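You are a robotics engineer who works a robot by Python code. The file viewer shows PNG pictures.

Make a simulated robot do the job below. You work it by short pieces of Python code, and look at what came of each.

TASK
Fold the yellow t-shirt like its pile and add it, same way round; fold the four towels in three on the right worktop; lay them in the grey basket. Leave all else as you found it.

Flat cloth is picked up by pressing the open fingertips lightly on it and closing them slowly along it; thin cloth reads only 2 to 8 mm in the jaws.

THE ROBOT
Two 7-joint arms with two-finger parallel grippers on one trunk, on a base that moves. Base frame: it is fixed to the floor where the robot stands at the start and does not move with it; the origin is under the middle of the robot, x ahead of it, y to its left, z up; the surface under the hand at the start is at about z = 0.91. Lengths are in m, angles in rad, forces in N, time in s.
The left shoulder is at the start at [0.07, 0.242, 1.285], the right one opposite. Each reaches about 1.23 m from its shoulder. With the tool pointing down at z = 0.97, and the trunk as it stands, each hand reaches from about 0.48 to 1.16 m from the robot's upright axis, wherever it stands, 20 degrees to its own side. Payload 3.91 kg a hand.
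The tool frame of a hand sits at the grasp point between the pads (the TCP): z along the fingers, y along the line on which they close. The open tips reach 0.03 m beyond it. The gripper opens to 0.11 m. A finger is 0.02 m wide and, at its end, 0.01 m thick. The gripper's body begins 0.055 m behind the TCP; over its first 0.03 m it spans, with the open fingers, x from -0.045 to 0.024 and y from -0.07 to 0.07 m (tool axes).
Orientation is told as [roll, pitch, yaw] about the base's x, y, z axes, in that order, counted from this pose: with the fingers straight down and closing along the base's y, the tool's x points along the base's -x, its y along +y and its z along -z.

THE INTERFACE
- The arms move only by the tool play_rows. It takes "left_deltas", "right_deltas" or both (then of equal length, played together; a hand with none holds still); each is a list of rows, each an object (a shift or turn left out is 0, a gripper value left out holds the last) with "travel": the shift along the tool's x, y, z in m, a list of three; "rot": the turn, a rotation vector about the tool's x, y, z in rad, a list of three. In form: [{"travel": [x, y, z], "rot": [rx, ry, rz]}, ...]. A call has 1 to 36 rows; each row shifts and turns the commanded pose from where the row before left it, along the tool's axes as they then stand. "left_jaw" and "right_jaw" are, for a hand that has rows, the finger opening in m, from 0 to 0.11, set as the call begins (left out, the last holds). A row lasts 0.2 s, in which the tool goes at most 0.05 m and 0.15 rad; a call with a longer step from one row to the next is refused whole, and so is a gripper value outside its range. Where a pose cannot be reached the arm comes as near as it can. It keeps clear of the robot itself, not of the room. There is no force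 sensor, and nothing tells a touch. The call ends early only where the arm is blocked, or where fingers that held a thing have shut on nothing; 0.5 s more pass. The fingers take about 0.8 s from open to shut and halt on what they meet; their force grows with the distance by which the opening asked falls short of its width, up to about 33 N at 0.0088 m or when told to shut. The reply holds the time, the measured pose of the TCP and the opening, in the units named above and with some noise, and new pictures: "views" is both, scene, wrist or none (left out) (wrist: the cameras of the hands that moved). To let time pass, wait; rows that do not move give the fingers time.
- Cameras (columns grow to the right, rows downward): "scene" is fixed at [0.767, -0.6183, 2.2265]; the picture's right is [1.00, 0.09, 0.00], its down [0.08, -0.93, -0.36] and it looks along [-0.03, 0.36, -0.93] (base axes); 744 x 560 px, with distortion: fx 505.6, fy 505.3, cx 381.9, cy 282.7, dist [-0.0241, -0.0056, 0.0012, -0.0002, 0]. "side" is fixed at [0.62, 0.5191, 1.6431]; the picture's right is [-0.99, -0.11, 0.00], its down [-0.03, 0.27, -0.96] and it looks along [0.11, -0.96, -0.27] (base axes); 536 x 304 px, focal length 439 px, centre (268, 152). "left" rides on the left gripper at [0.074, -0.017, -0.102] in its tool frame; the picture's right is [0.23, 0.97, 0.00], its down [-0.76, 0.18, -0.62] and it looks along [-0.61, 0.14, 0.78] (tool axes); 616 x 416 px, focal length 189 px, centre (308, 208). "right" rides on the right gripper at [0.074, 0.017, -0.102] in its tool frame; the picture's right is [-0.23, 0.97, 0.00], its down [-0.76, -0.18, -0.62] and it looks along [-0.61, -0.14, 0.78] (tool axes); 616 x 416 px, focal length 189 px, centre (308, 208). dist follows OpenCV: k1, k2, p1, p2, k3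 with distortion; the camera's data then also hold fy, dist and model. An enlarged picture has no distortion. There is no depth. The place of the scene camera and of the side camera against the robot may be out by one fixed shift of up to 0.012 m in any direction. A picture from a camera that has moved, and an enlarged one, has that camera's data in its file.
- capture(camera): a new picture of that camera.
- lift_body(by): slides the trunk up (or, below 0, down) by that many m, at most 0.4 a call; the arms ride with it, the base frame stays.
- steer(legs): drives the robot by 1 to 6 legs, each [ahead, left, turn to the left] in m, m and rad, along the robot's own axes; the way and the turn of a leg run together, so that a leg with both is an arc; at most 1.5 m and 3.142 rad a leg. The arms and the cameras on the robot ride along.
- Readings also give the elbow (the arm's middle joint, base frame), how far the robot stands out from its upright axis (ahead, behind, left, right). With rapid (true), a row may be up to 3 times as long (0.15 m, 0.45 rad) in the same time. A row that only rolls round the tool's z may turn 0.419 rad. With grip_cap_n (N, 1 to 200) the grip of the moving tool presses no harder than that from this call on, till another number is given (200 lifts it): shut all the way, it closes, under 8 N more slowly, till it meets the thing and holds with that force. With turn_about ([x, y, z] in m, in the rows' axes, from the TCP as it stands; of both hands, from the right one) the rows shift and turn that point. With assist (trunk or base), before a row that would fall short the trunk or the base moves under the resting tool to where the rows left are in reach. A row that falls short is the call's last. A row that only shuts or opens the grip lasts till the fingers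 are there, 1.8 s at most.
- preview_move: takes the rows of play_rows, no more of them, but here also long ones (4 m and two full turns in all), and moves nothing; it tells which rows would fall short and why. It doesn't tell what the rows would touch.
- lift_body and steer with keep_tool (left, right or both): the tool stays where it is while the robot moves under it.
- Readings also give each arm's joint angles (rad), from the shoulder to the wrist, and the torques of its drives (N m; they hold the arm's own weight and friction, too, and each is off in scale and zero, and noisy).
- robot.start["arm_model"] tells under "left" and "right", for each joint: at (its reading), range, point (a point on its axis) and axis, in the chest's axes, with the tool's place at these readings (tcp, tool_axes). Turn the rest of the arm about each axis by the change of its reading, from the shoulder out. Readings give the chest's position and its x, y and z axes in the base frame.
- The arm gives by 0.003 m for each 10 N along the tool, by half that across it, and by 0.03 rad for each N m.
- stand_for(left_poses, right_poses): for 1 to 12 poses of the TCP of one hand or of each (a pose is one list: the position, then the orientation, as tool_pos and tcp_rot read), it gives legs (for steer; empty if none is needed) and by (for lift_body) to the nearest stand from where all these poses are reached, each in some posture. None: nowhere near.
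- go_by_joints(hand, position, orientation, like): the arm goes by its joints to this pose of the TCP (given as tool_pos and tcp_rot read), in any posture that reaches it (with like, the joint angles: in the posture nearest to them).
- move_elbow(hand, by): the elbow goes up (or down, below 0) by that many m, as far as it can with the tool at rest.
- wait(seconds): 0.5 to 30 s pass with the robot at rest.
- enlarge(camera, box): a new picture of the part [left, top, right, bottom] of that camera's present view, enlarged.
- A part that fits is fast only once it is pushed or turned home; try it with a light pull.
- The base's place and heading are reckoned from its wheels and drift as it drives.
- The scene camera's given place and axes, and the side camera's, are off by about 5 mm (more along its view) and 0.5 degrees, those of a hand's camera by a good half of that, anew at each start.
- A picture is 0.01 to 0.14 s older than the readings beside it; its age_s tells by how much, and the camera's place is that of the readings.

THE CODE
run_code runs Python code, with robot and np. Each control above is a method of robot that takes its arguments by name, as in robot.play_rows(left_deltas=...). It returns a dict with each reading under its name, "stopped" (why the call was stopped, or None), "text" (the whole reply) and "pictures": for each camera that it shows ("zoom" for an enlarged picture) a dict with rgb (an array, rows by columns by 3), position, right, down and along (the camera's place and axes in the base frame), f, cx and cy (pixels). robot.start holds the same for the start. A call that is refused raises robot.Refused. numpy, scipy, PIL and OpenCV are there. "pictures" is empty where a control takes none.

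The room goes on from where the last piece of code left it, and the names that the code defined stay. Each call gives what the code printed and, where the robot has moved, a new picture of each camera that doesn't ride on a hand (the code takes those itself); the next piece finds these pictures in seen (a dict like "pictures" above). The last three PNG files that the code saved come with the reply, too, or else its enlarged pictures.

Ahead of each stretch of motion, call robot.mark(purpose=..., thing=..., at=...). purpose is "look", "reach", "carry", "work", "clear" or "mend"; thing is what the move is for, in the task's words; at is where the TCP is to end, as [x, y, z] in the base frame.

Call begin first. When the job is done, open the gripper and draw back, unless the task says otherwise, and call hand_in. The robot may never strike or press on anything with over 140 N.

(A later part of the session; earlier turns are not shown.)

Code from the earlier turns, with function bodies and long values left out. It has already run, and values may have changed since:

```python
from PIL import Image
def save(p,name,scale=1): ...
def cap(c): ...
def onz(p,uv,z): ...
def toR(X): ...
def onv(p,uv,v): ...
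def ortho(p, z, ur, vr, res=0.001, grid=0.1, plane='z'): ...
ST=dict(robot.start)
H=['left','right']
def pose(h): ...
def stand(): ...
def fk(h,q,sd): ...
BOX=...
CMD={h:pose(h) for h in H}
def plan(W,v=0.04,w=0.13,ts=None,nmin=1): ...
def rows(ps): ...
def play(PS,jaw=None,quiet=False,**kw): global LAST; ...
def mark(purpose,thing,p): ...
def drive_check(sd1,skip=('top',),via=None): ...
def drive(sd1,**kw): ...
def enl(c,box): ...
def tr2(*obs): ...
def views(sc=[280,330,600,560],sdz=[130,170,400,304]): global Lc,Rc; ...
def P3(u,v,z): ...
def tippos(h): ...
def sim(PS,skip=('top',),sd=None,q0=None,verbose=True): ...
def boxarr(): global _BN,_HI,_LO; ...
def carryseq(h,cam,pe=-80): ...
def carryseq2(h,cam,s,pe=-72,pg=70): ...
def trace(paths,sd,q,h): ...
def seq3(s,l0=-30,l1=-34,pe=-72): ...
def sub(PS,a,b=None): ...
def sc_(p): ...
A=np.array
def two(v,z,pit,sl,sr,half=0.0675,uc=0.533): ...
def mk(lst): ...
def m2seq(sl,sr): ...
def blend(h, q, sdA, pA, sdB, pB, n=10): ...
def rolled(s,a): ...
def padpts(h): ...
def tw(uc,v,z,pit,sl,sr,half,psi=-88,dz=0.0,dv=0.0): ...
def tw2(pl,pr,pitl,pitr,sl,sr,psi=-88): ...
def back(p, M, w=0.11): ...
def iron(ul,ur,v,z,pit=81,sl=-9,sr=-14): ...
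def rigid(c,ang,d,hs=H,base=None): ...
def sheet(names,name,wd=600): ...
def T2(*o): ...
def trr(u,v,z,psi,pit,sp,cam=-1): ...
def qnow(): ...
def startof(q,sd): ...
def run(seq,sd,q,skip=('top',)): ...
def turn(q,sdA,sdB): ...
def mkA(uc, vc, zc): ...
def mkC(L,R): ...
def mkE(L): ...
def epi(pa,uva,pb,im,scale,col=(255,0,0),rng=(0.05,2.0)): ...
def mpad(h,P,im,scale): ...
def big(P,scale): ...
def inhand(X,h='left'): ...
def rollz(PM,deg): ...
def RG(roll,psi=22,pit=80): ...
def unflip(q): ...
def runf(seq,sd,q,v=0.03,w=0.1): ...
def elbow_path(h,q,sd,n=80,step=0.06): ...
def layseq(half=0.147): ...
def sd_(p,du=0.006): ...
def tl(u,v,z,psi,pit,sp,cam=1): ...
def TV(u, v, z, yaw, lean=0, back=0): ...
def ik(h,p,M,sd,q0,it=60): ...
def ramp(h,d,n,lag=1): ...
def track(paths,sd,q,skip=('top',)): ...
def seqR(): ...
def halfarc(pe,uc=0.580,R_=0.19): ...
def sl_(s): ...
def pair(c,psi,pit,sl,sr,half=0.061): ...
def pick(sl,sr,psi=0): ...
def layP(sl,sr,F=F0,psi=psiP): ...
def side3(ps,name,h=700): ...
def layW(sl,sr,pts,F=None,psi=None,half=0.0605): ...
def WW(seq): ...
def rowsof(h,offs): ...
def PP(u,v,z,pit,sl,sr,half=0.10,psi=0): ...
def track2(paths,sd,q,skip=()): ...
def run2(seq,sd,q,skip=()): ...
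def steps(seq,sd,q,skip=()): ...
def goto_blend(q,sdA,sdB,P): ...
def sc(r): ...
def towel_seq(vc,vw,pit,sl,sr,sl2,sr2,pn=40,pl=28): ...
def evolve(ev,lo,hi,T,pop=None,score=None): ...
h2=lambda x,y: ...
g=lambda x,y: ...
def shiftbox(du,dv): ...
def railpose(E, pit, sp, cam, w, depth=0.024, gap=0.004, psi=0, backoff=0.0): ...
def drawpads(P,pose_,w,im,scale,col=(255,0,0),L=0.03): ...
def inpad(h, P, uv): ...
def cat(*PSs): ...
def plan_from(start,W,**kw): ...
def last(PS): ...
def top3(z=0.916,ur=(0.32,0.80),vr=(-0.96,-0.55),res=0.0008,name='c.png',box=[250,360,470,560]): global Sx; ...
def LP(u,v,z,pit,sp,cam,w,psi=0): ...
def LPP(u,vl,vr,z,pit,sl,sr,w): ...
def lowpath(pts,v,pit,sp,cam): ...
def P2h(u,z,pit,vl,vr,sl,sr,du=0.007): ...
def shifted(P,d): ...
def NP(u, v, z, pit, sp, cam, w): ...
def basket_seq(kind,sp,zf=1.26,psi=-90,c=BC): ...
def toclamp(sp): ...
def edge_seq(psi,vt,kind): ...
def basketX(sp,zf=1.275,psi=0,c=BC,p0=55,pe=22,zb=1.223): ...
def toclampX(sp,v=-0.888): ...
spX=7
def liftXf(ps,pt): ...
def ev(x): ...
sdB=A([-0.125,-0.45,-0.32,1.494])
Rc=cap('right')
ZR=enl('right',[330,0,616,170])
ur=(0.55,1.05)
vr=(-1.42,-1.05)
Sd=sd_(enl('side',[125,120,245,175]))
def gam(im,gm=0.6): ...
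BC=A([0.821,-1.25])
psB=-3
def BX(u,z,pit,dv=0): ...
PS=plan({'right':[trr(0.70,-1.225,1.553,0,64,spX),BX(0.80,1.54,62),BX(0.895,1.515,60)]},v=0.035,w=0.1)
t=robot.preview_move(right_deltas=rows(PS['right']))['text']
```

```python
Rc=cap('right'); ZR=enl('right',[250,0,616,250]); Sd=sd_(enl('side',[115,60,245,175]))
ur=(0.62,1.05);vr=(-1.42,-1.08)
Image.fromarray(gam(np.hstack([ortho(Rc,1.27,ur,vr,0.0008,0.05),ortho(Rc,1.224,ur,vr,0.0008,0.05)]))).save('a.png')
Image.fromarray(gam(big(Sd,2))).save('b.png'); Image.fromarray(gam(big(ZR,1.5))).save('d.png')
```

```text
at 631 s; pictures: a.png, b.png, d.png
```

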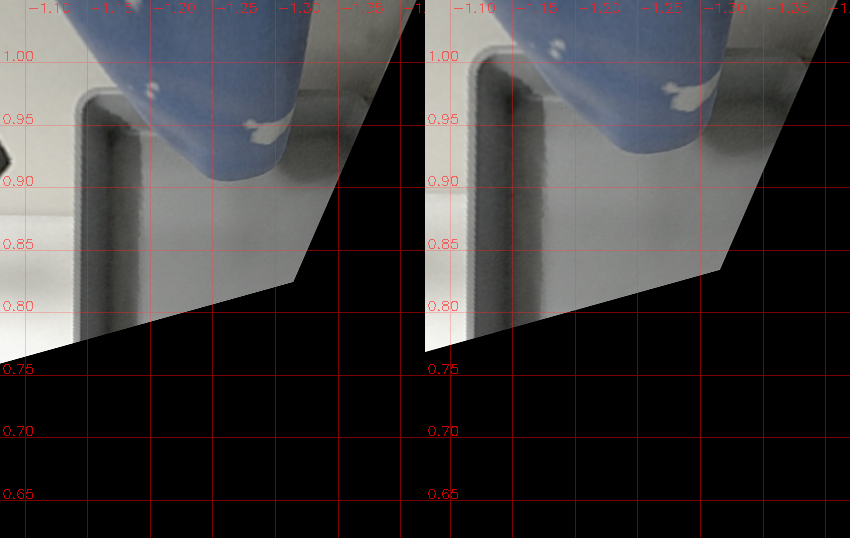

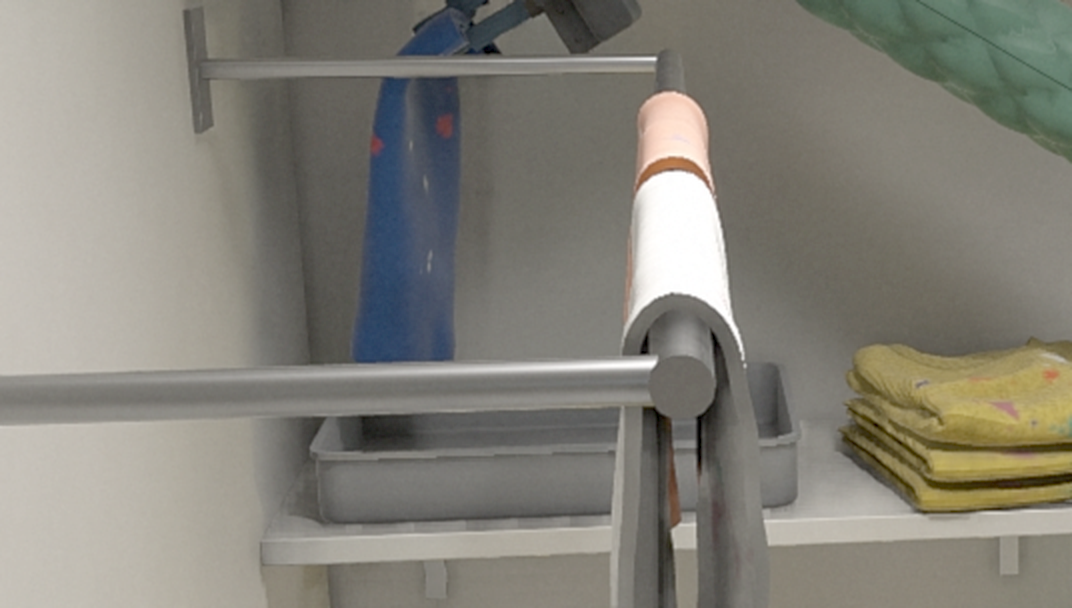

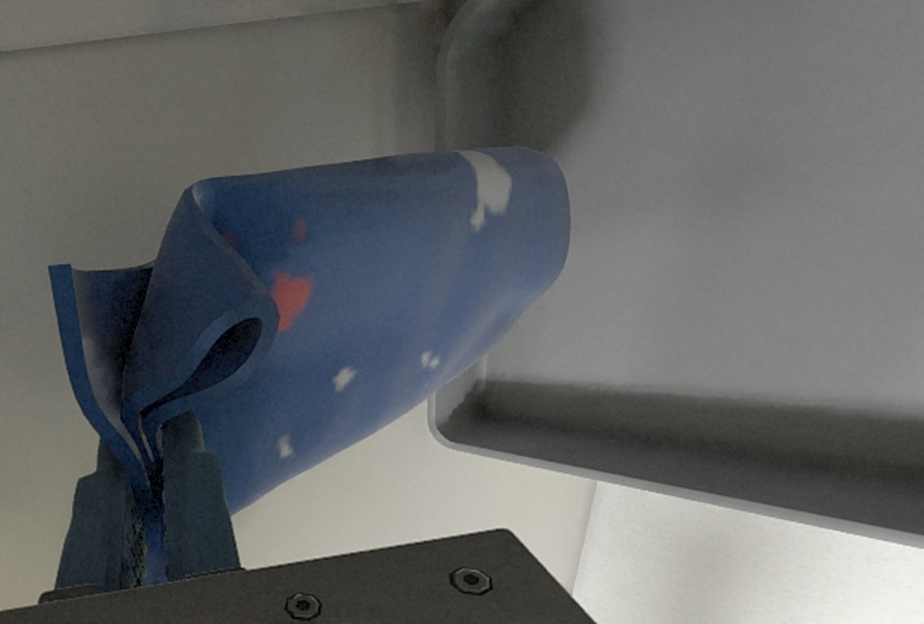

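```python
BC=A([0.821,-1.254])
pts=((0.903,1.472,59),(0.922,1.451,58),(0.922,1.433,57),(0.893,1.408,53),(0.84,1.366,43),(0.79,1.322,31),(0.757,1.288,21),(0.744,1.268,16))
PS=plan({'right':[BX(*p) for p in pts]},v=0.022,w=0.1); sim(PS)
t=robot.preview_move(right_deltas=rows(PS['right']))['text']; print(t)
if 'every row' in t: play(PS)
Rc=cap('right'); Sd=sd_(enl('side',[120,100,250,175]))
Image.fromarray(gam(big(Rc,2))).save('a.png'); Image.fromarray(gam(big(Sd,2))).save('b.png')
```

```text
sim right n 19 err 0.000 [ 1.17  0.55 -0.6   0.97  0.74 -1.62 -1.73] elb [ 0.22 -1.09  1.34] (0.39, 'q6', 19) [('wallR', (0.029, 5)), ('pile', (0.035, 19)), ('basket', (0.056, 19))]
 arms 0.345
every row is in reach
  left [ 0.5218 -0.509   1.156 ] d [-1.  -0.3  0.4] rot err 0.001 w 0.0855 q [ 0.03  0.33 -0.56  2.31 -0.7  -1.28 -0.69] elb [ 0.11 -0.11  0.98]
  right [ 0.7341 -1.2464  1.2966] d [-1.9 -0.5 -0. ] rot err 0.004 w 0.0079 q [ 1.16  0.54 -0.59  0.98  0.73 -1.63 -1.72] elb [ 0.21 -1.09  1.34]
  stand [-0.1202 -0.4508 -0.3173  1.4951] t 636.9 stopped None
at 637 s; pictures: scene, side, a.png, b.png
```

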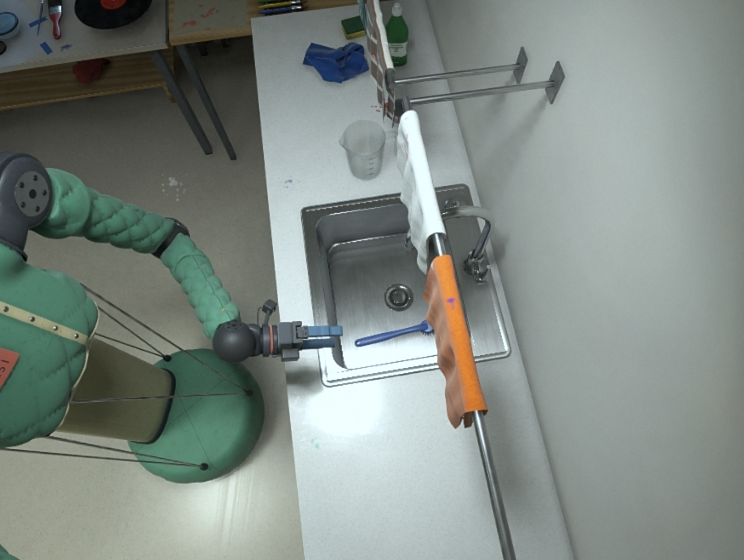

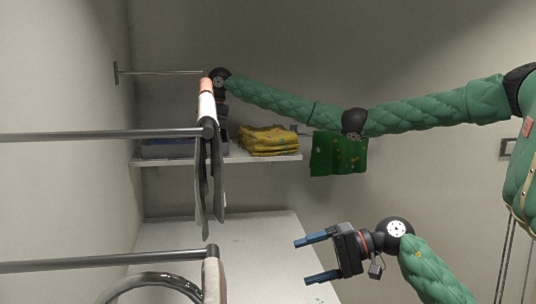

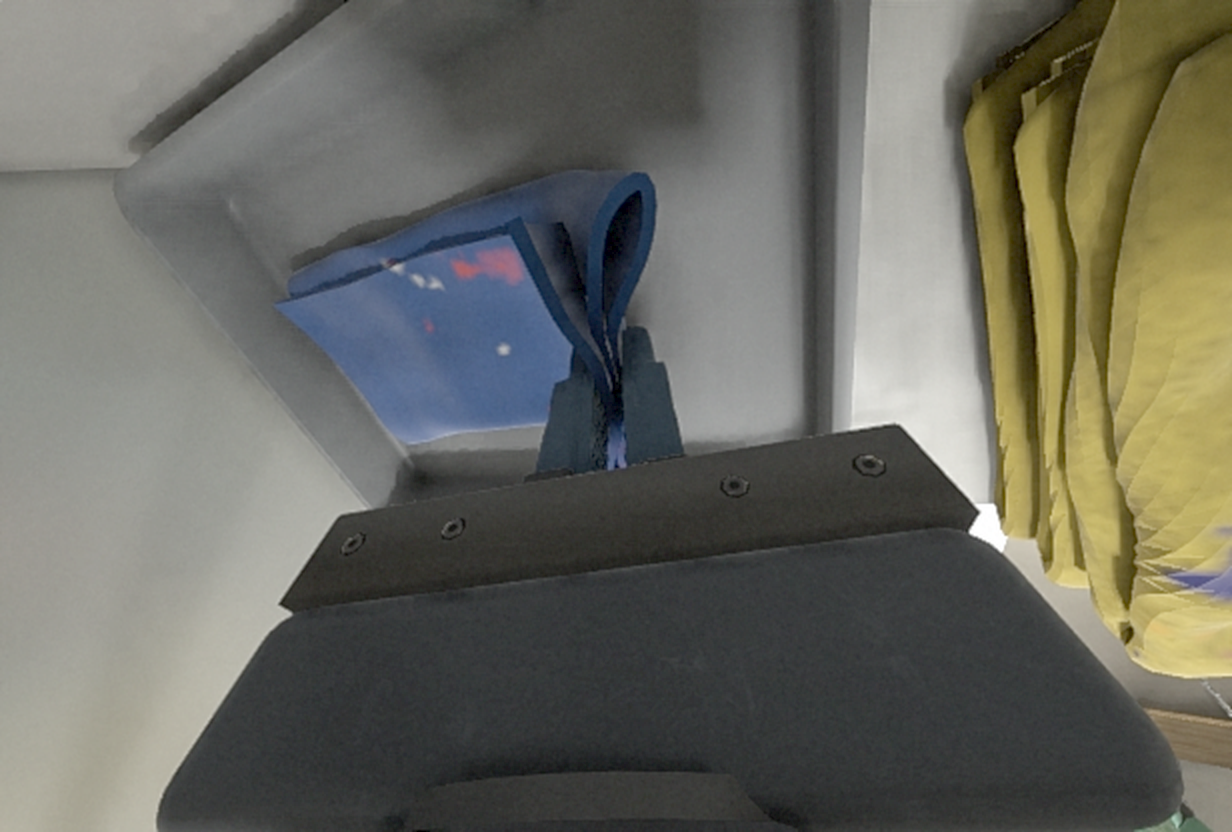

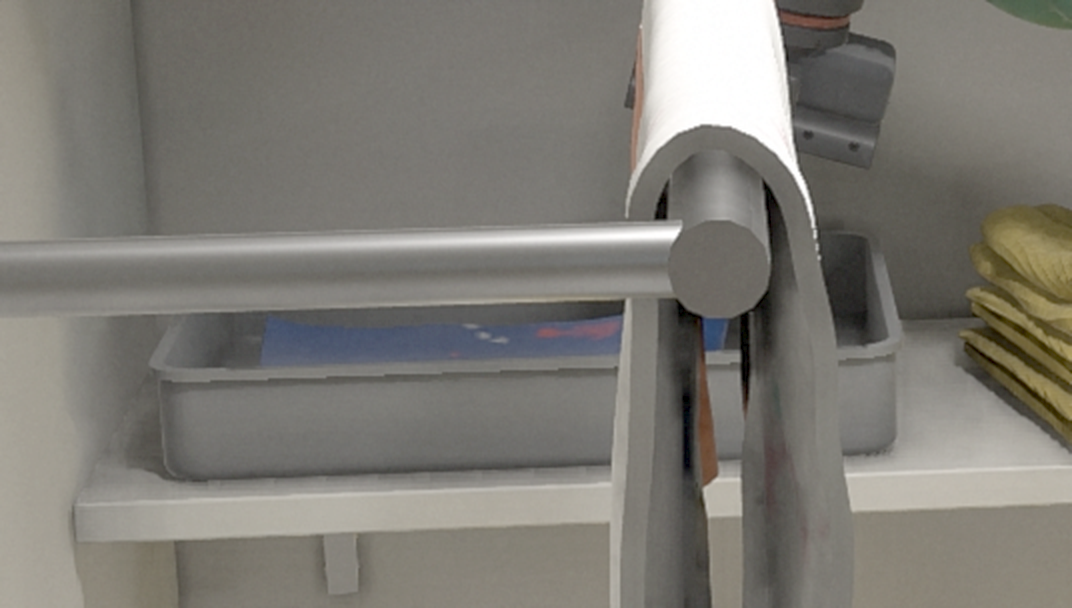

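```python
st=CMD['right']
P0={'right':[st]+[shifted(st,o) for o in ((0,0,0),(-0.001,0,0),(-0.002,0,0.001),(-0.003,0,0.003),(-0.004,0,0.012),(-0.005,0,0.03),(-0.005,0,0.055))]}
P1=plan_from(last(P0),{'right':[BX(0.735,1.37,25,0.01),BX(0.72,1.42,38,0.04)]},v=0.035,w=0.12)
PS=cat(P0,P1); sim(PS)
mark('clear','blue towel',P3(0.72,-1.21,1.42))
play(PS,jaw=0.10)
Rc=cap('right'); Sd=sd_(enl('side',[120,100,250,175]))
ur=(0.62,1.02);vr=(-1.42,-1.08)
Image.fromarray(gam(np.hstack([big(Rc,1.5),np.pad(ortho(Rc,1.24,ur,vr,0.00065,0.05),((0,30),(0,0),(0,0)))[:624]]))).save('a.png'); Image.fromarray(gam(big(Sd,2))).save('b.png')
```

```text
sim right n 12 err 0.000 [ 1.09  0.64 -0.44  1.36  0.77 -1.54 -1.57] elb [ 0.17 -1.12  1.32] (0.32, 'q6', 7) [('wallR', (0.034, 0)), ('pile', (0.035, 2)), ('basket', (0.056, 2))]
 arms 0.345
  left [ 0.5216 -0.5089  1.156 ] d [-1.2 -0.2  0.4] rot err 0.001 w 0.0855 q [ 0.03  0.34 -0.56  2.31 -0.7  -1.28 -0.69] elb [ 0.11 -0.11  0.98]
  right [ 0.6998 -1.2044  1.4449] d [-2.1 -0.3  1.4] rot err 0.005 w 0.0994 q [ 1.09  0.63 -0.44  1.37  0.76 -1.55 -1.55] elb [ 0.16 -1.12  1.32]
  stand [-0.1202 -0.4508 -0.3173  1.4951] t 641.1 stopped None
at 641 s; pictures: scene, side, a.png, b.png
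```

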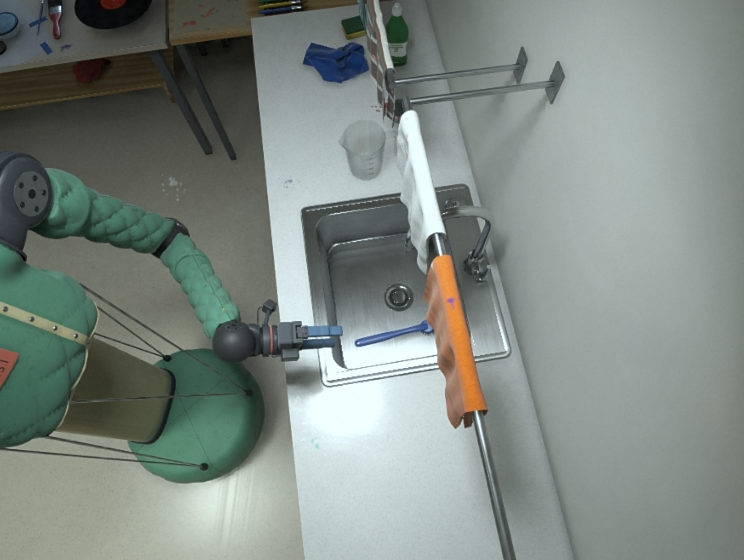

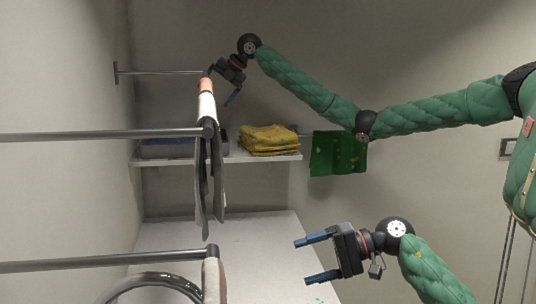

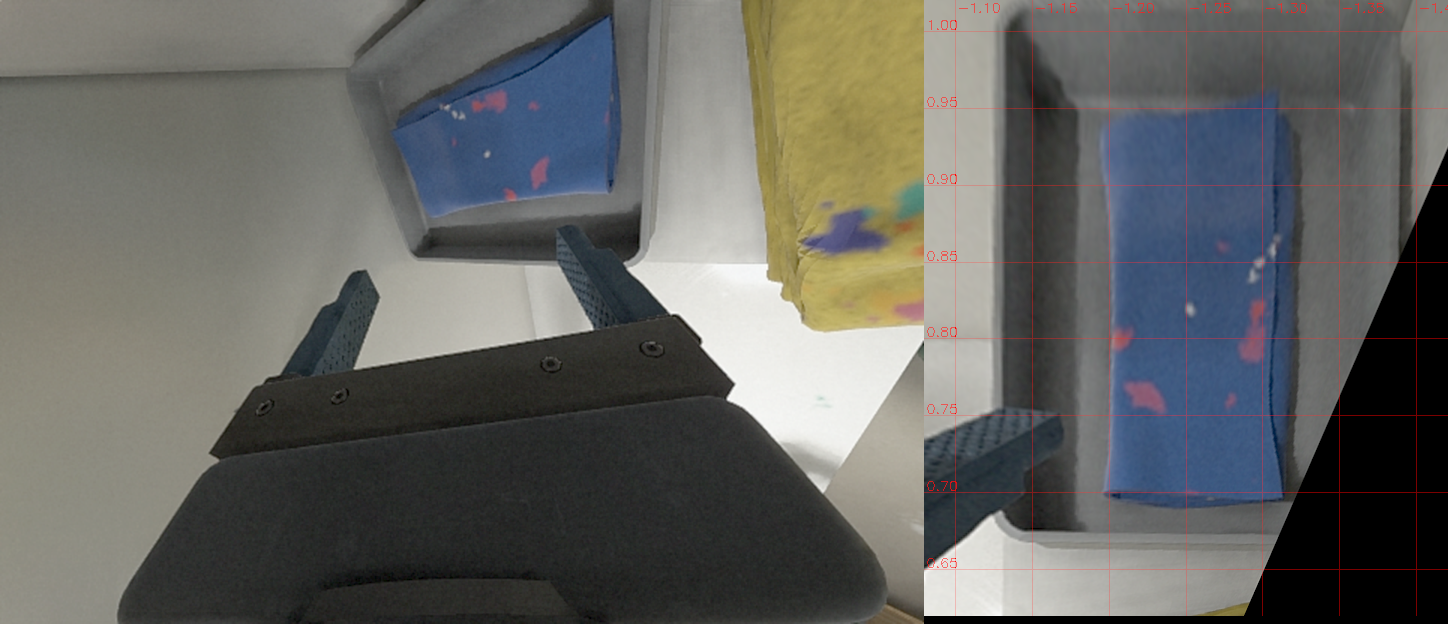

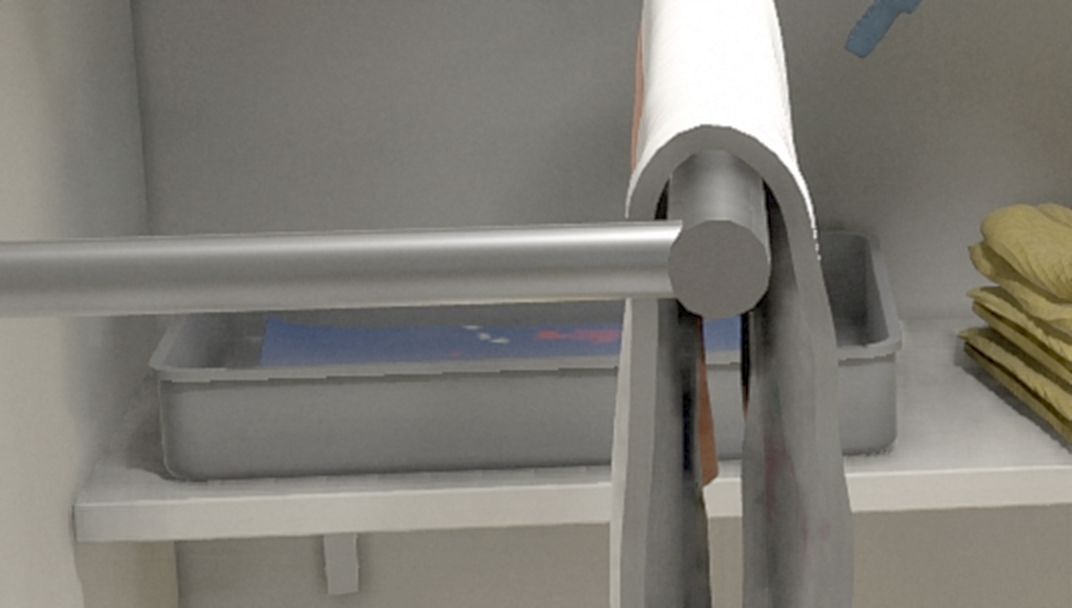

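```python
ZL=enl('left',[390,110,616,310]); Sx=sc_(enl('scene',[380,90,520,440])); Sy=sc_(enl('scene',[400,240,520,440]))
save(ZL,'a.png',2); save(Sy,'b.png',2)
Sf=sc_(enl('scene',[270,280,400,400])); im=big(Sf,1.5).copy(); drawpads(Sf,pose('left'),ST['left_grip_width'],im,1.5); Image.fromarray(im).save('d.png')
```

```text
at 641 s; pictures: a.png, b.png, d.png
```

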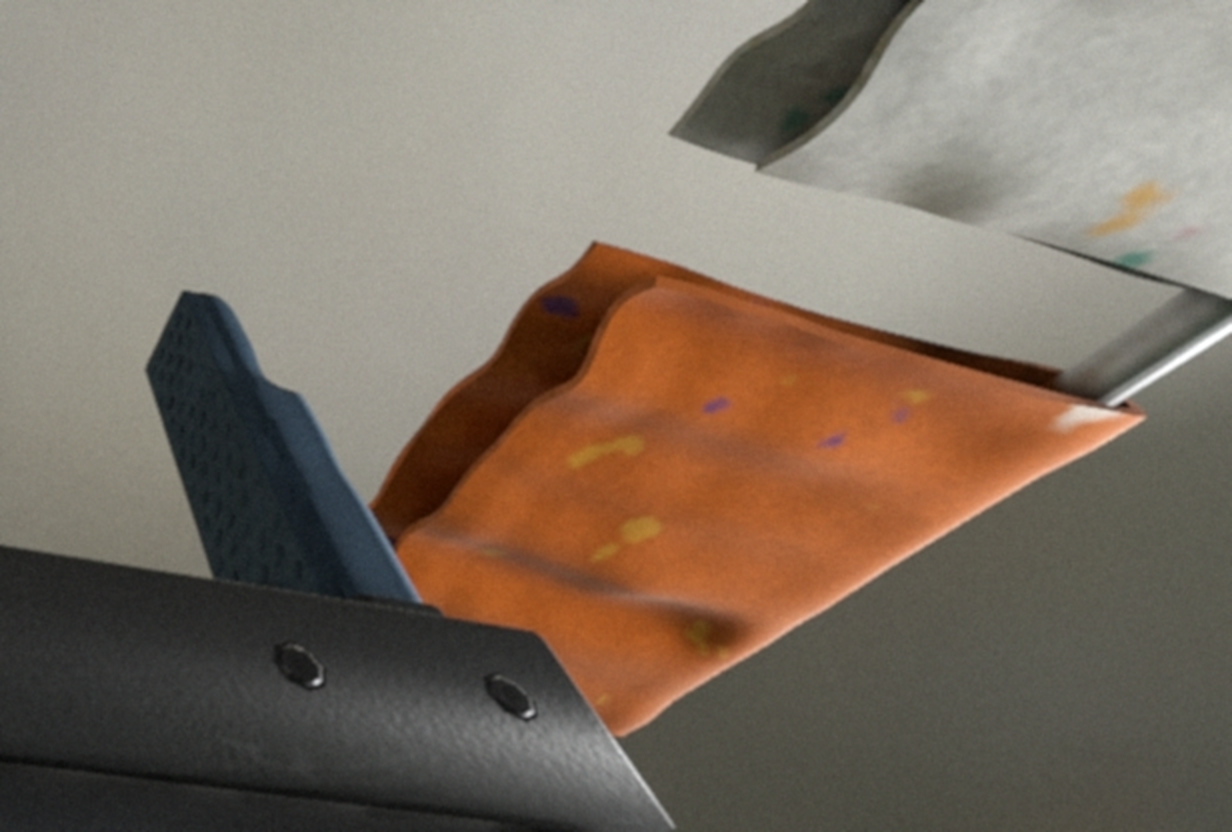

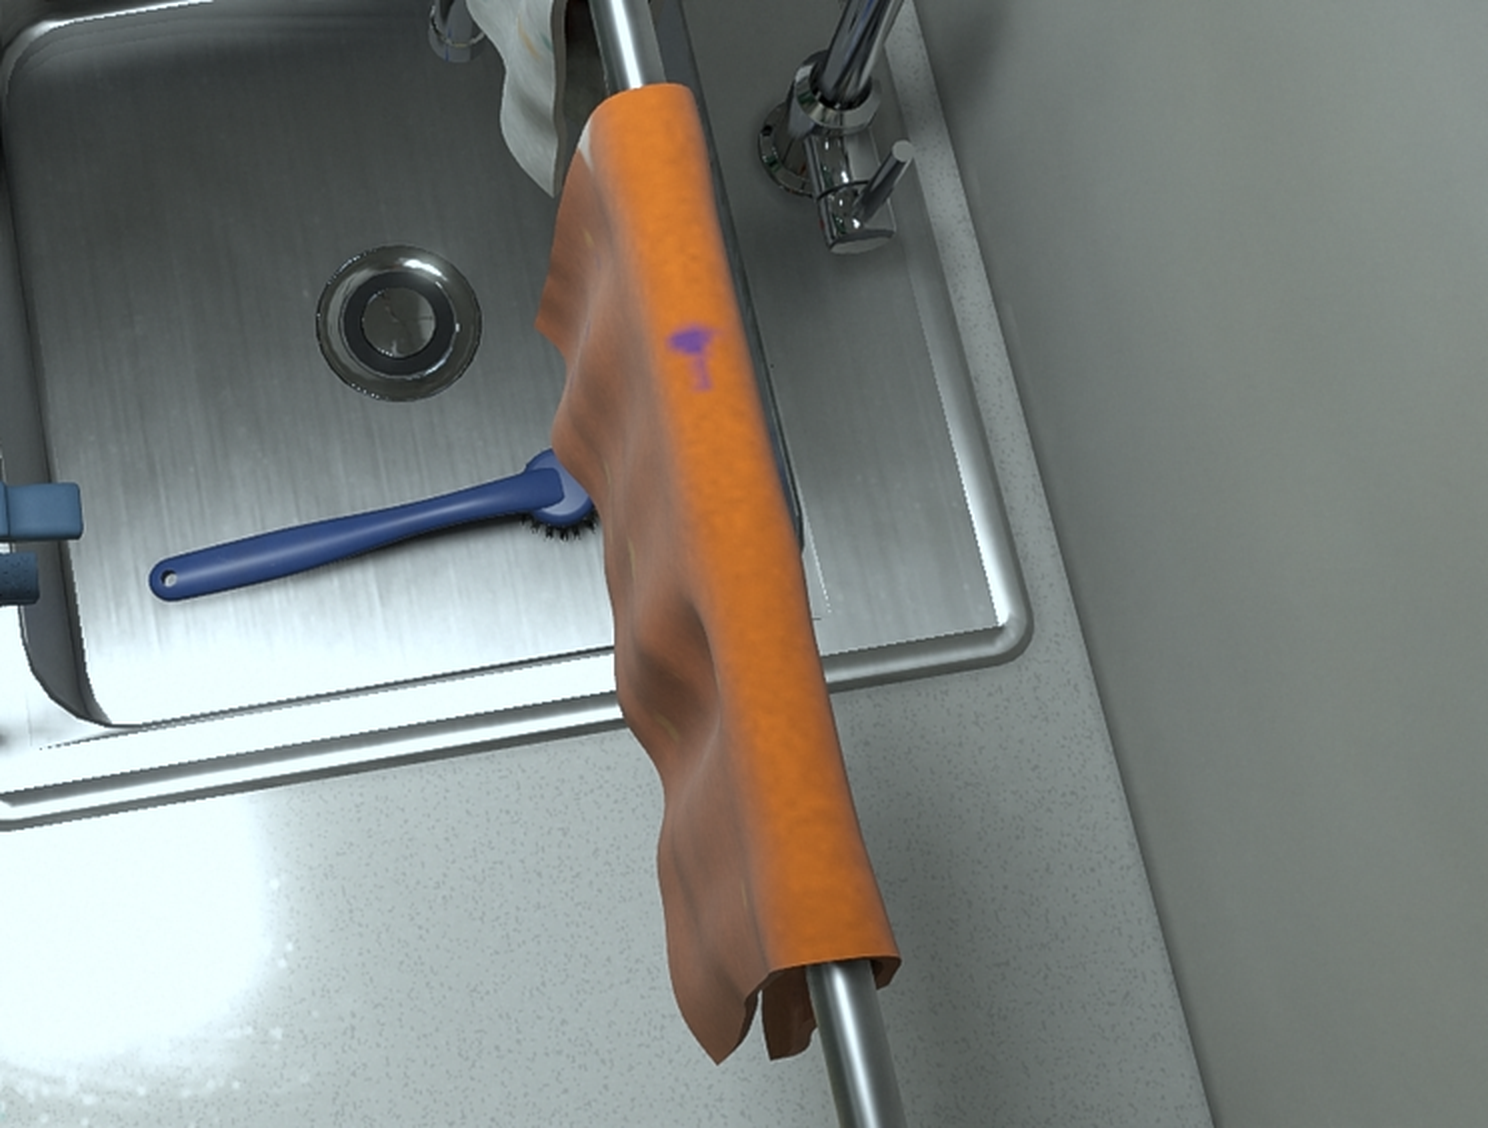

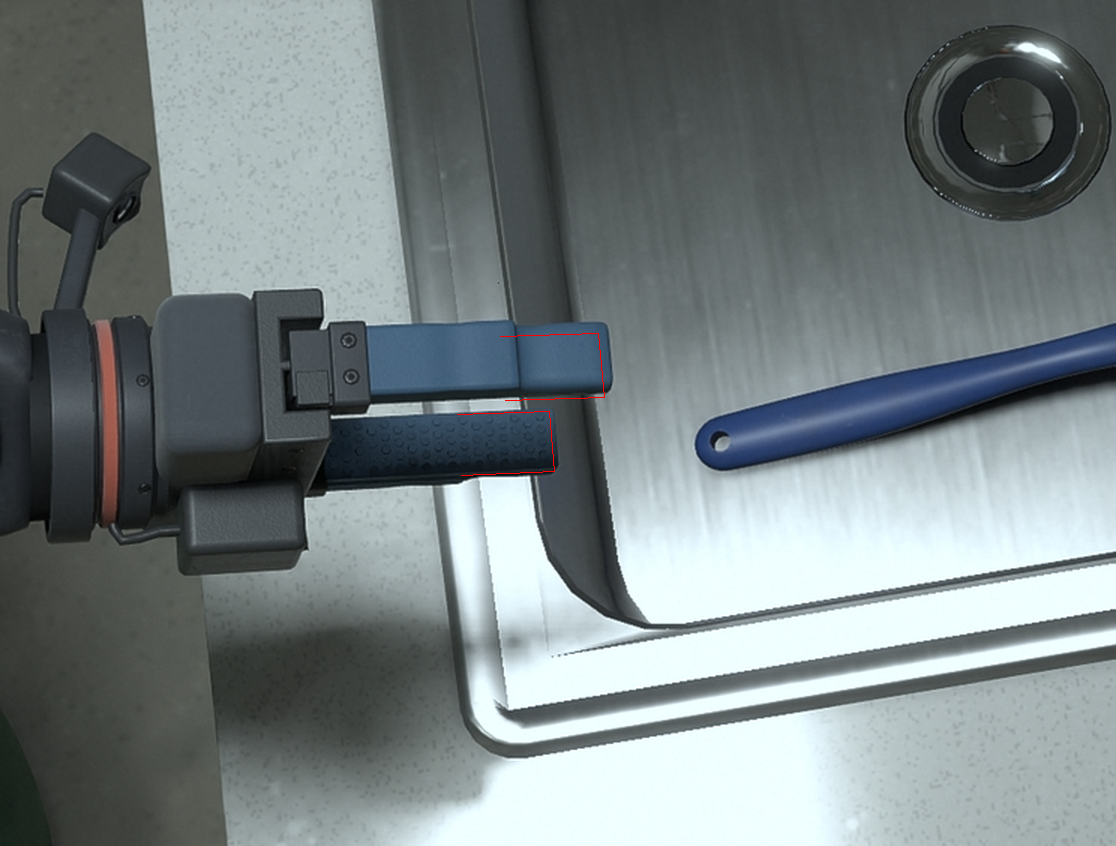

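```python
FL=tr2((ZL,h2(659,286)),(Sy,h2(535,325))); print('FL',FL)
print('FR',toR(onz(Sy,h2(717,1063),FL[0][2])),'BR',toR(onz(Sy,h2(771,1058),1.35)),'white FR',T2((ZL,h2(759,170)),(Sy,h2(553,196))))
print('edge pts',[toR(onz(Sy,h2(*p),FL[0][2])).round(3) for p in ((555,345),(568,380),(553,440),(668,950),(680,1015))])
print('BL',onv(ZL,h2(597,246),FL[0][1]))
def towel_seq2(vc,vw,pit,sl,sr,sl2,sr2,pn,pl,zc=1.385,ps=0):
    vm=(vc+vw)/2
    S=[('pre',[PP(0.685,vc,zc-0.03,pit,sl,sr,0.098)]),('grasp',[PP(0.728,vc,zc+0.027,pit,sl,sr,0.098)]),
       ('pull',[PP(0.665,vc,1.455,115,sl,sr),PP(0.56,vc,1.485,82,sl,sr),PP(0.46,vm,1.44,(62+pn)/2+5,sl2,sr2),PP(0.345,vw,1.28,pn,sl2,sr2,0.104,ps),PP(0.345,vw,1.2,(pn+pl)/2,sl2,sr2,0.104,ps*0.7),PP(0.375,vw,1.10,pl,sl2,sr2,0.104)]),
       ('drag',[PP(0.45,vw,0.995,26,sl2,sr2),PP(0.55,vw,0.958,15,sl2,sr2),PP(0.68,vw,0.95,10,sl2,sr2)]),
       ('foldA',[PP(0.615,vw,1.005,6,sl2,sr2),PP(0.524,vw,0.936,10,sl2,sr2)]),
       ('toB',[PP(0.42,vw,0.975,42,8,0),PP(0.365,vw,0.905,68,8,0),PP(0.385,vw,0.92,68,8,0)]),
       ('foldB',[PP(0.432,vw,0.995,44,6,0),PP(0.515,vw,1.004,10,6,2),PP(0.562,vw,0.944,-6,6,3)])]
    return [(n,WW(s)) for n,s in S]
qn=qnow(); sd1=stand()
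def retreat(): return [('ret',{'right':[trr(0.62,-1.10,1.44,-3,55,5),trr(0.55,-0.92,1.38,0,80,0)]})]
def ev(x):
    q=run2(retreat(),sd1,qn)[-1]
    return run2(towel_seq2(-0.635,x[0],140,x[1],x[2],x[1]+x[3],x[2]+x[4],x[5],x[6],ps=x[7]),sd1,q,('orange',))[:-1]
pop=evolve(ev,A([-0.95,-20,-20,-10,-10,20,20,-25]),A([-0.74,20,20,10,10,65,50,5]),45)
for s,x,r in pop[:8]: print(round(s,4),x.round(2),r)
```

```text
FL (array([ 0.7226, -0.523 ,  1.3651]), [0.0007, 0.0007])
FR [ 0.7311 -0.7549  1.3651] BR [ 0.7496 -0.7553  1.35  ] white FR (array([ 0.736, -0.483,  1.371]), array([0.0006, 0.0006]))
edge pts [array([ 0.728, -0.53 ,  1.365]), array([ 0.729, -0.542,  1.365]), array([ 0.721, -0.561,  1.365]), array([ 0.724, -0.721,  1.365]), array([ 0.723, -0.74 ,  1.365])]
BL [ 0.742  -0.523   1.3496]
-0.0317 [-0.93  1.05 -4.05 10.    1.47 65.   50.   -1.58] ((0.029, 'r pile s29 25'), 0.0, (0.02, 'l q2 14'), (0.51, 'r q6 31'))
-0.0317 [-0.93  5.28 -7.43  7.06  5.77 65.   44.41 -1.59] ((0.029, 'r pile s29 25'), 0.0, (0.02, 'l q4 10'), (0.51, 'r q6 31'))
-0.025 [-0.95  2.03 -1.03 10.    4.31 65.   44.84 -0.73] ((0.022, 'r pile s29 37'), 0.0, (0.02, 'l q2 11'), (0.49, 'r q6 32'))
-0.0247 [-0.94  1.84 -8.26 10.    6.76 65.   42.79 -1.33] ((0.022, 'r pile s29 25'), 0.0, (0.02, 'l q2 26'), (0.51, 'r q6 31'))
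-0.017 [-0.92  1.03 -9.68 10.    2.68 65.   50.   -2.98] ((0.014, 'r pile s29 25'), 0.0, (0.02, 'l q2 12'), (0.5, 'r q6 31'))
-0.0122 [-0.93  4.85 -6.75  8.61  1.51 65.   50.   -9.26] ((0.011, 'r pile s29 26'), 0.0, (0.01, 'l q2 14'), (0.51, 'r q6 32'))
-0.0102 [-0.93  4.97 -8.98  9.34  2.27 65.   50.   -4.95] ((0.009, 'r pile s29 26'), 0.0, (0.01, 'l q2 14'), (0.51, 'r q6 32'))
-0.009 [-0.95  6.27  3.88  9.75  1.16 65.   41.91  4.61] ((0.021, 'r shelf s9 26'), 0.003, (0.02, 'l q4 10'), (0.47, 'l q7 7'))
at 641 s; pictures: none, as the robot has not moved
```

```python
def seqO(x): return towel_seq2(-0.639,-0.746,x[10],x[4],x[5],x[4]+x[6],x[5]+x[7],x[8],x[9],zc=1.365)
def ev(x):
    sd=x[:4]
    mid=[('mid',{'right':[trr(0.55,-0.93,1.38,0,80,0)]})]
    return run2(mid+seqO(x),sd,qn,('orange',))[:-1]
def sc2(r): return -min(r[0][0],0.05)-min(r[2][0],0.2)*0.15+r[1]*5+max(0,r[3][0]-0.45)*0.05
pop=evolve(ev,A([-0.38,-0.56,-0.45,1.494,-12,-12,-6,-6,40,30,135]),A([-0.24,-0.36,0.0,1.4941,14,14,6,6,60,48,145]),55,score=sc2)
for s,x,r in pop[:8]: print(round(s,4),x.round(2),r)
```

```text
-0.0545 [ -0.3   -0.51  -0.33   1.49  -0.44 -12.     4.21   2.17  60.    36.19 145.  ] ((0.049, 'l white s3 12'), 0.0, (0.08, 'r q2 9'), (0.58, 'l q5 14'))
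-0.053 [ -0.31  -0.49  -0.35   1.49   0.92 -12.     3.92   3.24  57.37  34.94 143.81] ((0.047, 'l white s3 12'), 0.0, (0.09, 'l q2 42'), (0.6, 'l q7 13'))
-0.053 [ -0.29  -0.5   -0.29   1.49  -0.84 -10.72   4.49   4.35  55.95  48.   139.56] ((0.052, 'l white s3 11'), 0.0, (0.08, 'l q6 17'), (0.63, 'l q7 12'))
-0.052 [ -0.3   -0.49  -0.32   1.49   2.1  -12.     1.13   5.73  59.34  45.23 143.14] ((0.046, 'l white s3 12'), 0.0, (0.1, 'l q6 42'), (0.63, 'l q7 13'))
-0.052 [ -0.3   -0.49  -0.34   1.49   1.88 -12.     1.89  -0.24  58.88  38.17 141.18] ((0.048, 'l white s3 12'), 0.0, (0.09, 'l q6 18'), (0.64, 'l q7 13'))
-0.0515 [ -0.3   -0.45  -0.42   1.49   2.06 -12.     4.87   3.89  58.69  36.2  143.4 ] ((0.046, 'l white s3 13'), 0.0, (0.08, 'l q2 43'), (0.58, 'l q7 14'))
-0.0515 [ -0.31  -0.48  -0.36   1.49   3.58 -12.     1.91   0.48  59.52  36.8  142.73] ((0.045, 'l white s3 12'), 0.0, (0.11, 'l q6 42'), (0.65, 'l q7 13'))
-0.051 [ -0.31  -0.52  -0.29   1.49  -5.26  -7.42   1.97   4.66  52.74  45.96 141.02] ((0.056, 'l white s3 12'), 0.0, (0.05, 'l q6 19'), (0.58, 'l q7 13'))
at 641 s; pictures: none, as the robot has not moved
```

```python
sdO=A([-0.30,-0.495,-0.32,1.494]); drive_check(sdO)
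print({h:fk(h,qn[h],sdO)[0].round(3) for h in H})
x=A([0,0,0,0,1,-12,4,4,58,38,143])
def turnseq(vp=-0.80):
    return [('press',{'left':[tl(0.56,-0.635,0.99,0,5,5),tl(0.46,-0.55,1.07,0,45,0),tl(0.43,-0.50,1.13,0,70,0)],'right':[trr(0.56,-0.83,0.965,0,-3,2),trr(0.545,vp,0.955,0,0,0),trr(0.54,vp,0.921,0,0,0)]}),
            ('turn',{'right':[trr(0.49,vp+0.012,0.921,-30,0,0),trr(0.452,vp+0.05,0.921,-60,0,0),trr(0.44,vp+0.10,0.921,-90,0,0)]}),
            ('clamp',{'right':[trr(0.435,vp+0.10,0.965,-85,0,0),trr(0.385,vp+0.10,0.98,-45,35,3),trr(0.35,vp+0.10,0.91,0,66,7),trr(0.385,vp+0.10,0.918,0,68,7)]}),
            ('lift',{'right':[trr(0.455,vp+0.09,1.06,0,56,7),trr(0.51,vp,1.20,0,56,7),trr(0.505,-0.93,1.33,0,60,7),trr(0.50,-1.02,1.49,5,65,7),trr(0.50,-1.13,1.56,5,65,7)]})]
q=steps([('mid',{'right':[trr(0.55,-0.93,1.38,0,80,0)]})]+seqO(x)+turnseq(),sdO,qn,('orange',))
steps([('b',{'right':basketX(7,psi=-3,p0=60,zb=1.245,zf=1.29)[1:]})],sdB,q,('orange',))
```

```text
[(('right', 'wallR'), 0.039), (('right', 'rail'), 0.068), (('right', 'grail'), 0.089), (('right', 'green'), 0.092), (('right', 'brk'), 0.094)]
{'left': array([ 0.345, -0.549,  1.156]), 'right': array([ 0.521, -1.244,  1.447])}
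mid    ((0.077, 'r wallR s9 0'), 0.0, (0.52, 'r q6 0'), (0.18, 'r q4 1')) (array([ 0.66,  0.42, -0.42,  1.91,  0.33, -0.93, -1.22]), array([-0.05, -1.05,  1.12]))
pre    ((0.109, 'r pile s9 0'), 0.0, (0.14, 'r q2 4'), (0.37, 'r q6 4')) (array([ 0.57,  0.41, -0.56,  1.49, -1.97, -0.94,  0.54]), array([ 0.2 , -0.19,  1.08])) (array([ 0.67, -0.08, -0.37,  1.13, -0.09,  0.72, -1.42]), array([ 0.06, -0.81,  1.09]))
grasp  ((0.051, 'l white s4 0'), 0.0, (0.14, 'r q2 0'), (0.11, 'r q1 0')) (array([ 0.66,  0.4 , -0.54,  1.44, -1.94, -0.88,  0.53]), array([ 0.23, -0.21,  1.11])) (array([ 0.79, -0.11, -0.36,  1.04, -0.09,  0.7 , -1.41]), array([ 0.11, -0.81,  1.14]))
pull   ((0.048, 'l white s3 0'), 0.0, (0.11, 'l q6 6'), (0.62, 'l q7 1')) (array([ 0.19,  0.03, -0.45,  2.16, -0.28, -1.75, -0.94]), array([-0.02, -0.33,  0.97])) (array([ 0.48,  0.63, -0.65,  2.06,  0.63, -1.31, -1.08]), array([-0.17, -1.11,  1.11]))
drag   ((0.139, 'arms 2'), 0.0, (0.17, 'l q2 3'), (0.35, 'r q4 4')) (array([ 0.68,  0.  , -0.17,  1.13,  0.11, -1.6 , -1.11]), array([ 0.2 , -0.41,  1.09])) (array([ 1.01,  0.06, -0.81,  0.68,  0.82, -1.32, -1.5 ]), array([ 0.15, -0.9 ,  1.23]))
foldA  ((0.136, 'r top s5 2'), 0.0, (0.16, 'l q2 2'), (0.31, 'r q4 0')) (array([ 0.4 , -0.01, -0.22,  1.55,  0.06, -1.74, -1.03]), array([ 0.08, -0.38,  1.01])) (array([ 0.74,  0.33, -0.81,  1.32,  0.79, -1.47, -1.28]), array([ 0.  , -1.  ,  1.12]))
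toB    ((0.126, 'arms 2'), 0.0, (0.17, 'l q2 0'), (0.42, 'l q5 3')) (array([-0.1 ,  0.09, -0.49,  1.87, -0.84, -0.86, -0.58]), array([-0.16, -0.25,  0.95])) (array([ 0.13,  0.51, -0.65,  1.83, -0.21, -0.55, -0.81]), array([-0.29, -1.01,  1.02]))
foldB  ((0.113, 'arms 5'), 0.0, (0.09, 'l q6 4'), (0.33, 'r q4 4')) (array([ 0.56, -0.08, -0.07,  1.31,  0.12, -1.91, -1.11]), array([ 0.14, -0.43,  1.05])) (array([ 0.94,  0.19, -0.97,  1.  ,  0.8 , -1.68, -1.27]), array([ 0.1 , -0.96,  1.19]))
press  ((0.111, 'arms 0'), 0.0, (0.11, 'l q6 0'), (0.25, 'l q4 2')) (array([-0.01,  0.23, -0.34,  2.25, -0.56, -1.2 , -0.86]), array([-0.09, -0.19,  0.96])) (array([ 0.85,  0.22, -0.96,  1.16,  0.77, -1.59, -1.19]), array([ 0.07, -0.96,  1.16]))
turn   ((0.133, 'r top s2 0'), 0.0, (0.18, 'r q6 6'), (0.28, 'r q7 1')) (array([ 0.55,  0.1 , -0.7 ,  1.47,  0.42, -1.83,  0.39]), array([-0.02, -0.87,  1.05]))
clamp  ((0.035, 'arms 4'), 0.0, (0.11, 'r q6 1'), (0.23, 'r q6 6')) (array([ 0.7 ,  0.54, -1.54,  1.83, -0.51, -1.13, -0.01]), array([-0.08, -1.08,  1.12]))
lift   ((0.042, 'r wallR s19 11'), 0.0, (0.54, 'r q4 6'), (0.22, 'r q5 1')) (array([ 1.47,  1.02, -1.13,  1.75,  1.06, -0.9 , -1.09]), array([-0.15, -1.27,  1.48]))
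b      ((0.031, 'r wallR s9 5'), 0.0, (0.52, 'r q4 5'), (0.38, 'r q4 4')) (array([ 1.44,  0.77, -1.31,  1.08,  1.27, -1.29, -1.51]), array([ 0.16, -1.16,  1.45]))
at 641 s; pictures: none, as the robot has not moved
```

```python
sdO=A([-0.30,-0.485,-0.29,1.494]); drive_check(sdO)
mark('reach','orange towel',P3(0.73,-0.639,1.39))
r=drive(sdO)
q=steps([('mid',{'right':[trr(0.55,-0.93,1.38,0,80,0)]})]+seqO(x)[:3],stand(),qnow(),('orange',))
Lc=cap('left')
Sf=sc_(enl('scene',[200,290,330,410])); im=big(Sf,1.2).copy(); drawpads(Sf,pose('left'),ST['left_grip_width'],im,1.2); Image.fromarray(im).save('d.png')
ZL=enl('left',[390,110,616,310]); save(ZL,'a.png',2)
```

```text
[(('right', 'rail'), 0.068), (('right', 'wallR'), 0.071), (('right', 'brk'), 0.094), (('right', 'grail'), 0.101), (('right', 'pile'), 0.101)]
  left [ 0.3476 -0.5277  1.1526] d [0. 0. 0.] rot err 0.000 w 0.0855 q [ 0.03  0.34 -0.56  2.3  -0.7  -1.27 -0.69] elb [-0.07 -0.13  0.98]
  right [ 0.5414 -1.2186  1.4408] d [0. 0. 0.] rot err 0.000 w 0.0994 q [ 1.1   0.63 -0.44  1.36  0.76 -1.55 -1.56] elb [-0.   -1.15  1.32]
  stand [-0.3026 -0.4835 -0.2963  1.495 ] t 642.8 stopped None
mid    ((0.101, 'r pile s5 2'), 0.0, (0.53, 'r q6 0'), (0.18, 'r q4 1')) (array([ 0.65,  0.45, -0.39,  1.91,  0.35, -0.92, -1.23]), array([-0.05, -1.04,  1.12]))
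pre    ((0.109, 'r pile s9 0'), 0.0, (0.18, 'r q2 4'), (0.36, 'r q6 4')) (array([ 0.6 ,  0.37, -0.6 ,  1.46, -1.98, -0.95,  0.54]), array([ 0.2 , -0.19,  1.09])) (array([ 0.68, -0.04, -0.37,  1.14, -0.05,  0.72, -1.43]), array([ 0.06, -0.81,  1.09]))
grasp  ((0.051, 'l white s4 0'), 0.0, (0.18, 'r q2 0'), (0.11, 'r q1 0')) (array([ 0.69,  0.36, -0.58,  1.4 , -1.95, -0.89,  0.54]), array([ 0.23, -0.21,  1.12])) (array([ 0.79, -0.07, -0.37,  1.05, -0.05,  0.69, -1.42]), array([ 0.11, -0.81,  1.14]))
pull   ((0.048, 'l white s3 0'), 0.0, (0.14, 'l q6 6'), (0.61, 'l q7 1')) (array([ 0.19, -0.02, -0.46,  2.12, -0.31, -1.73, -0.97]), array([-0.04, -0.33,  0.97])) (array([ 0.45,  0.65, -0.61,  2.06,  0.65, -1.3 , -1.09]), array([-0.18, -1.1 ,  1.11]))
at 643 s; pictures: scene, side, d.png, a.png
```

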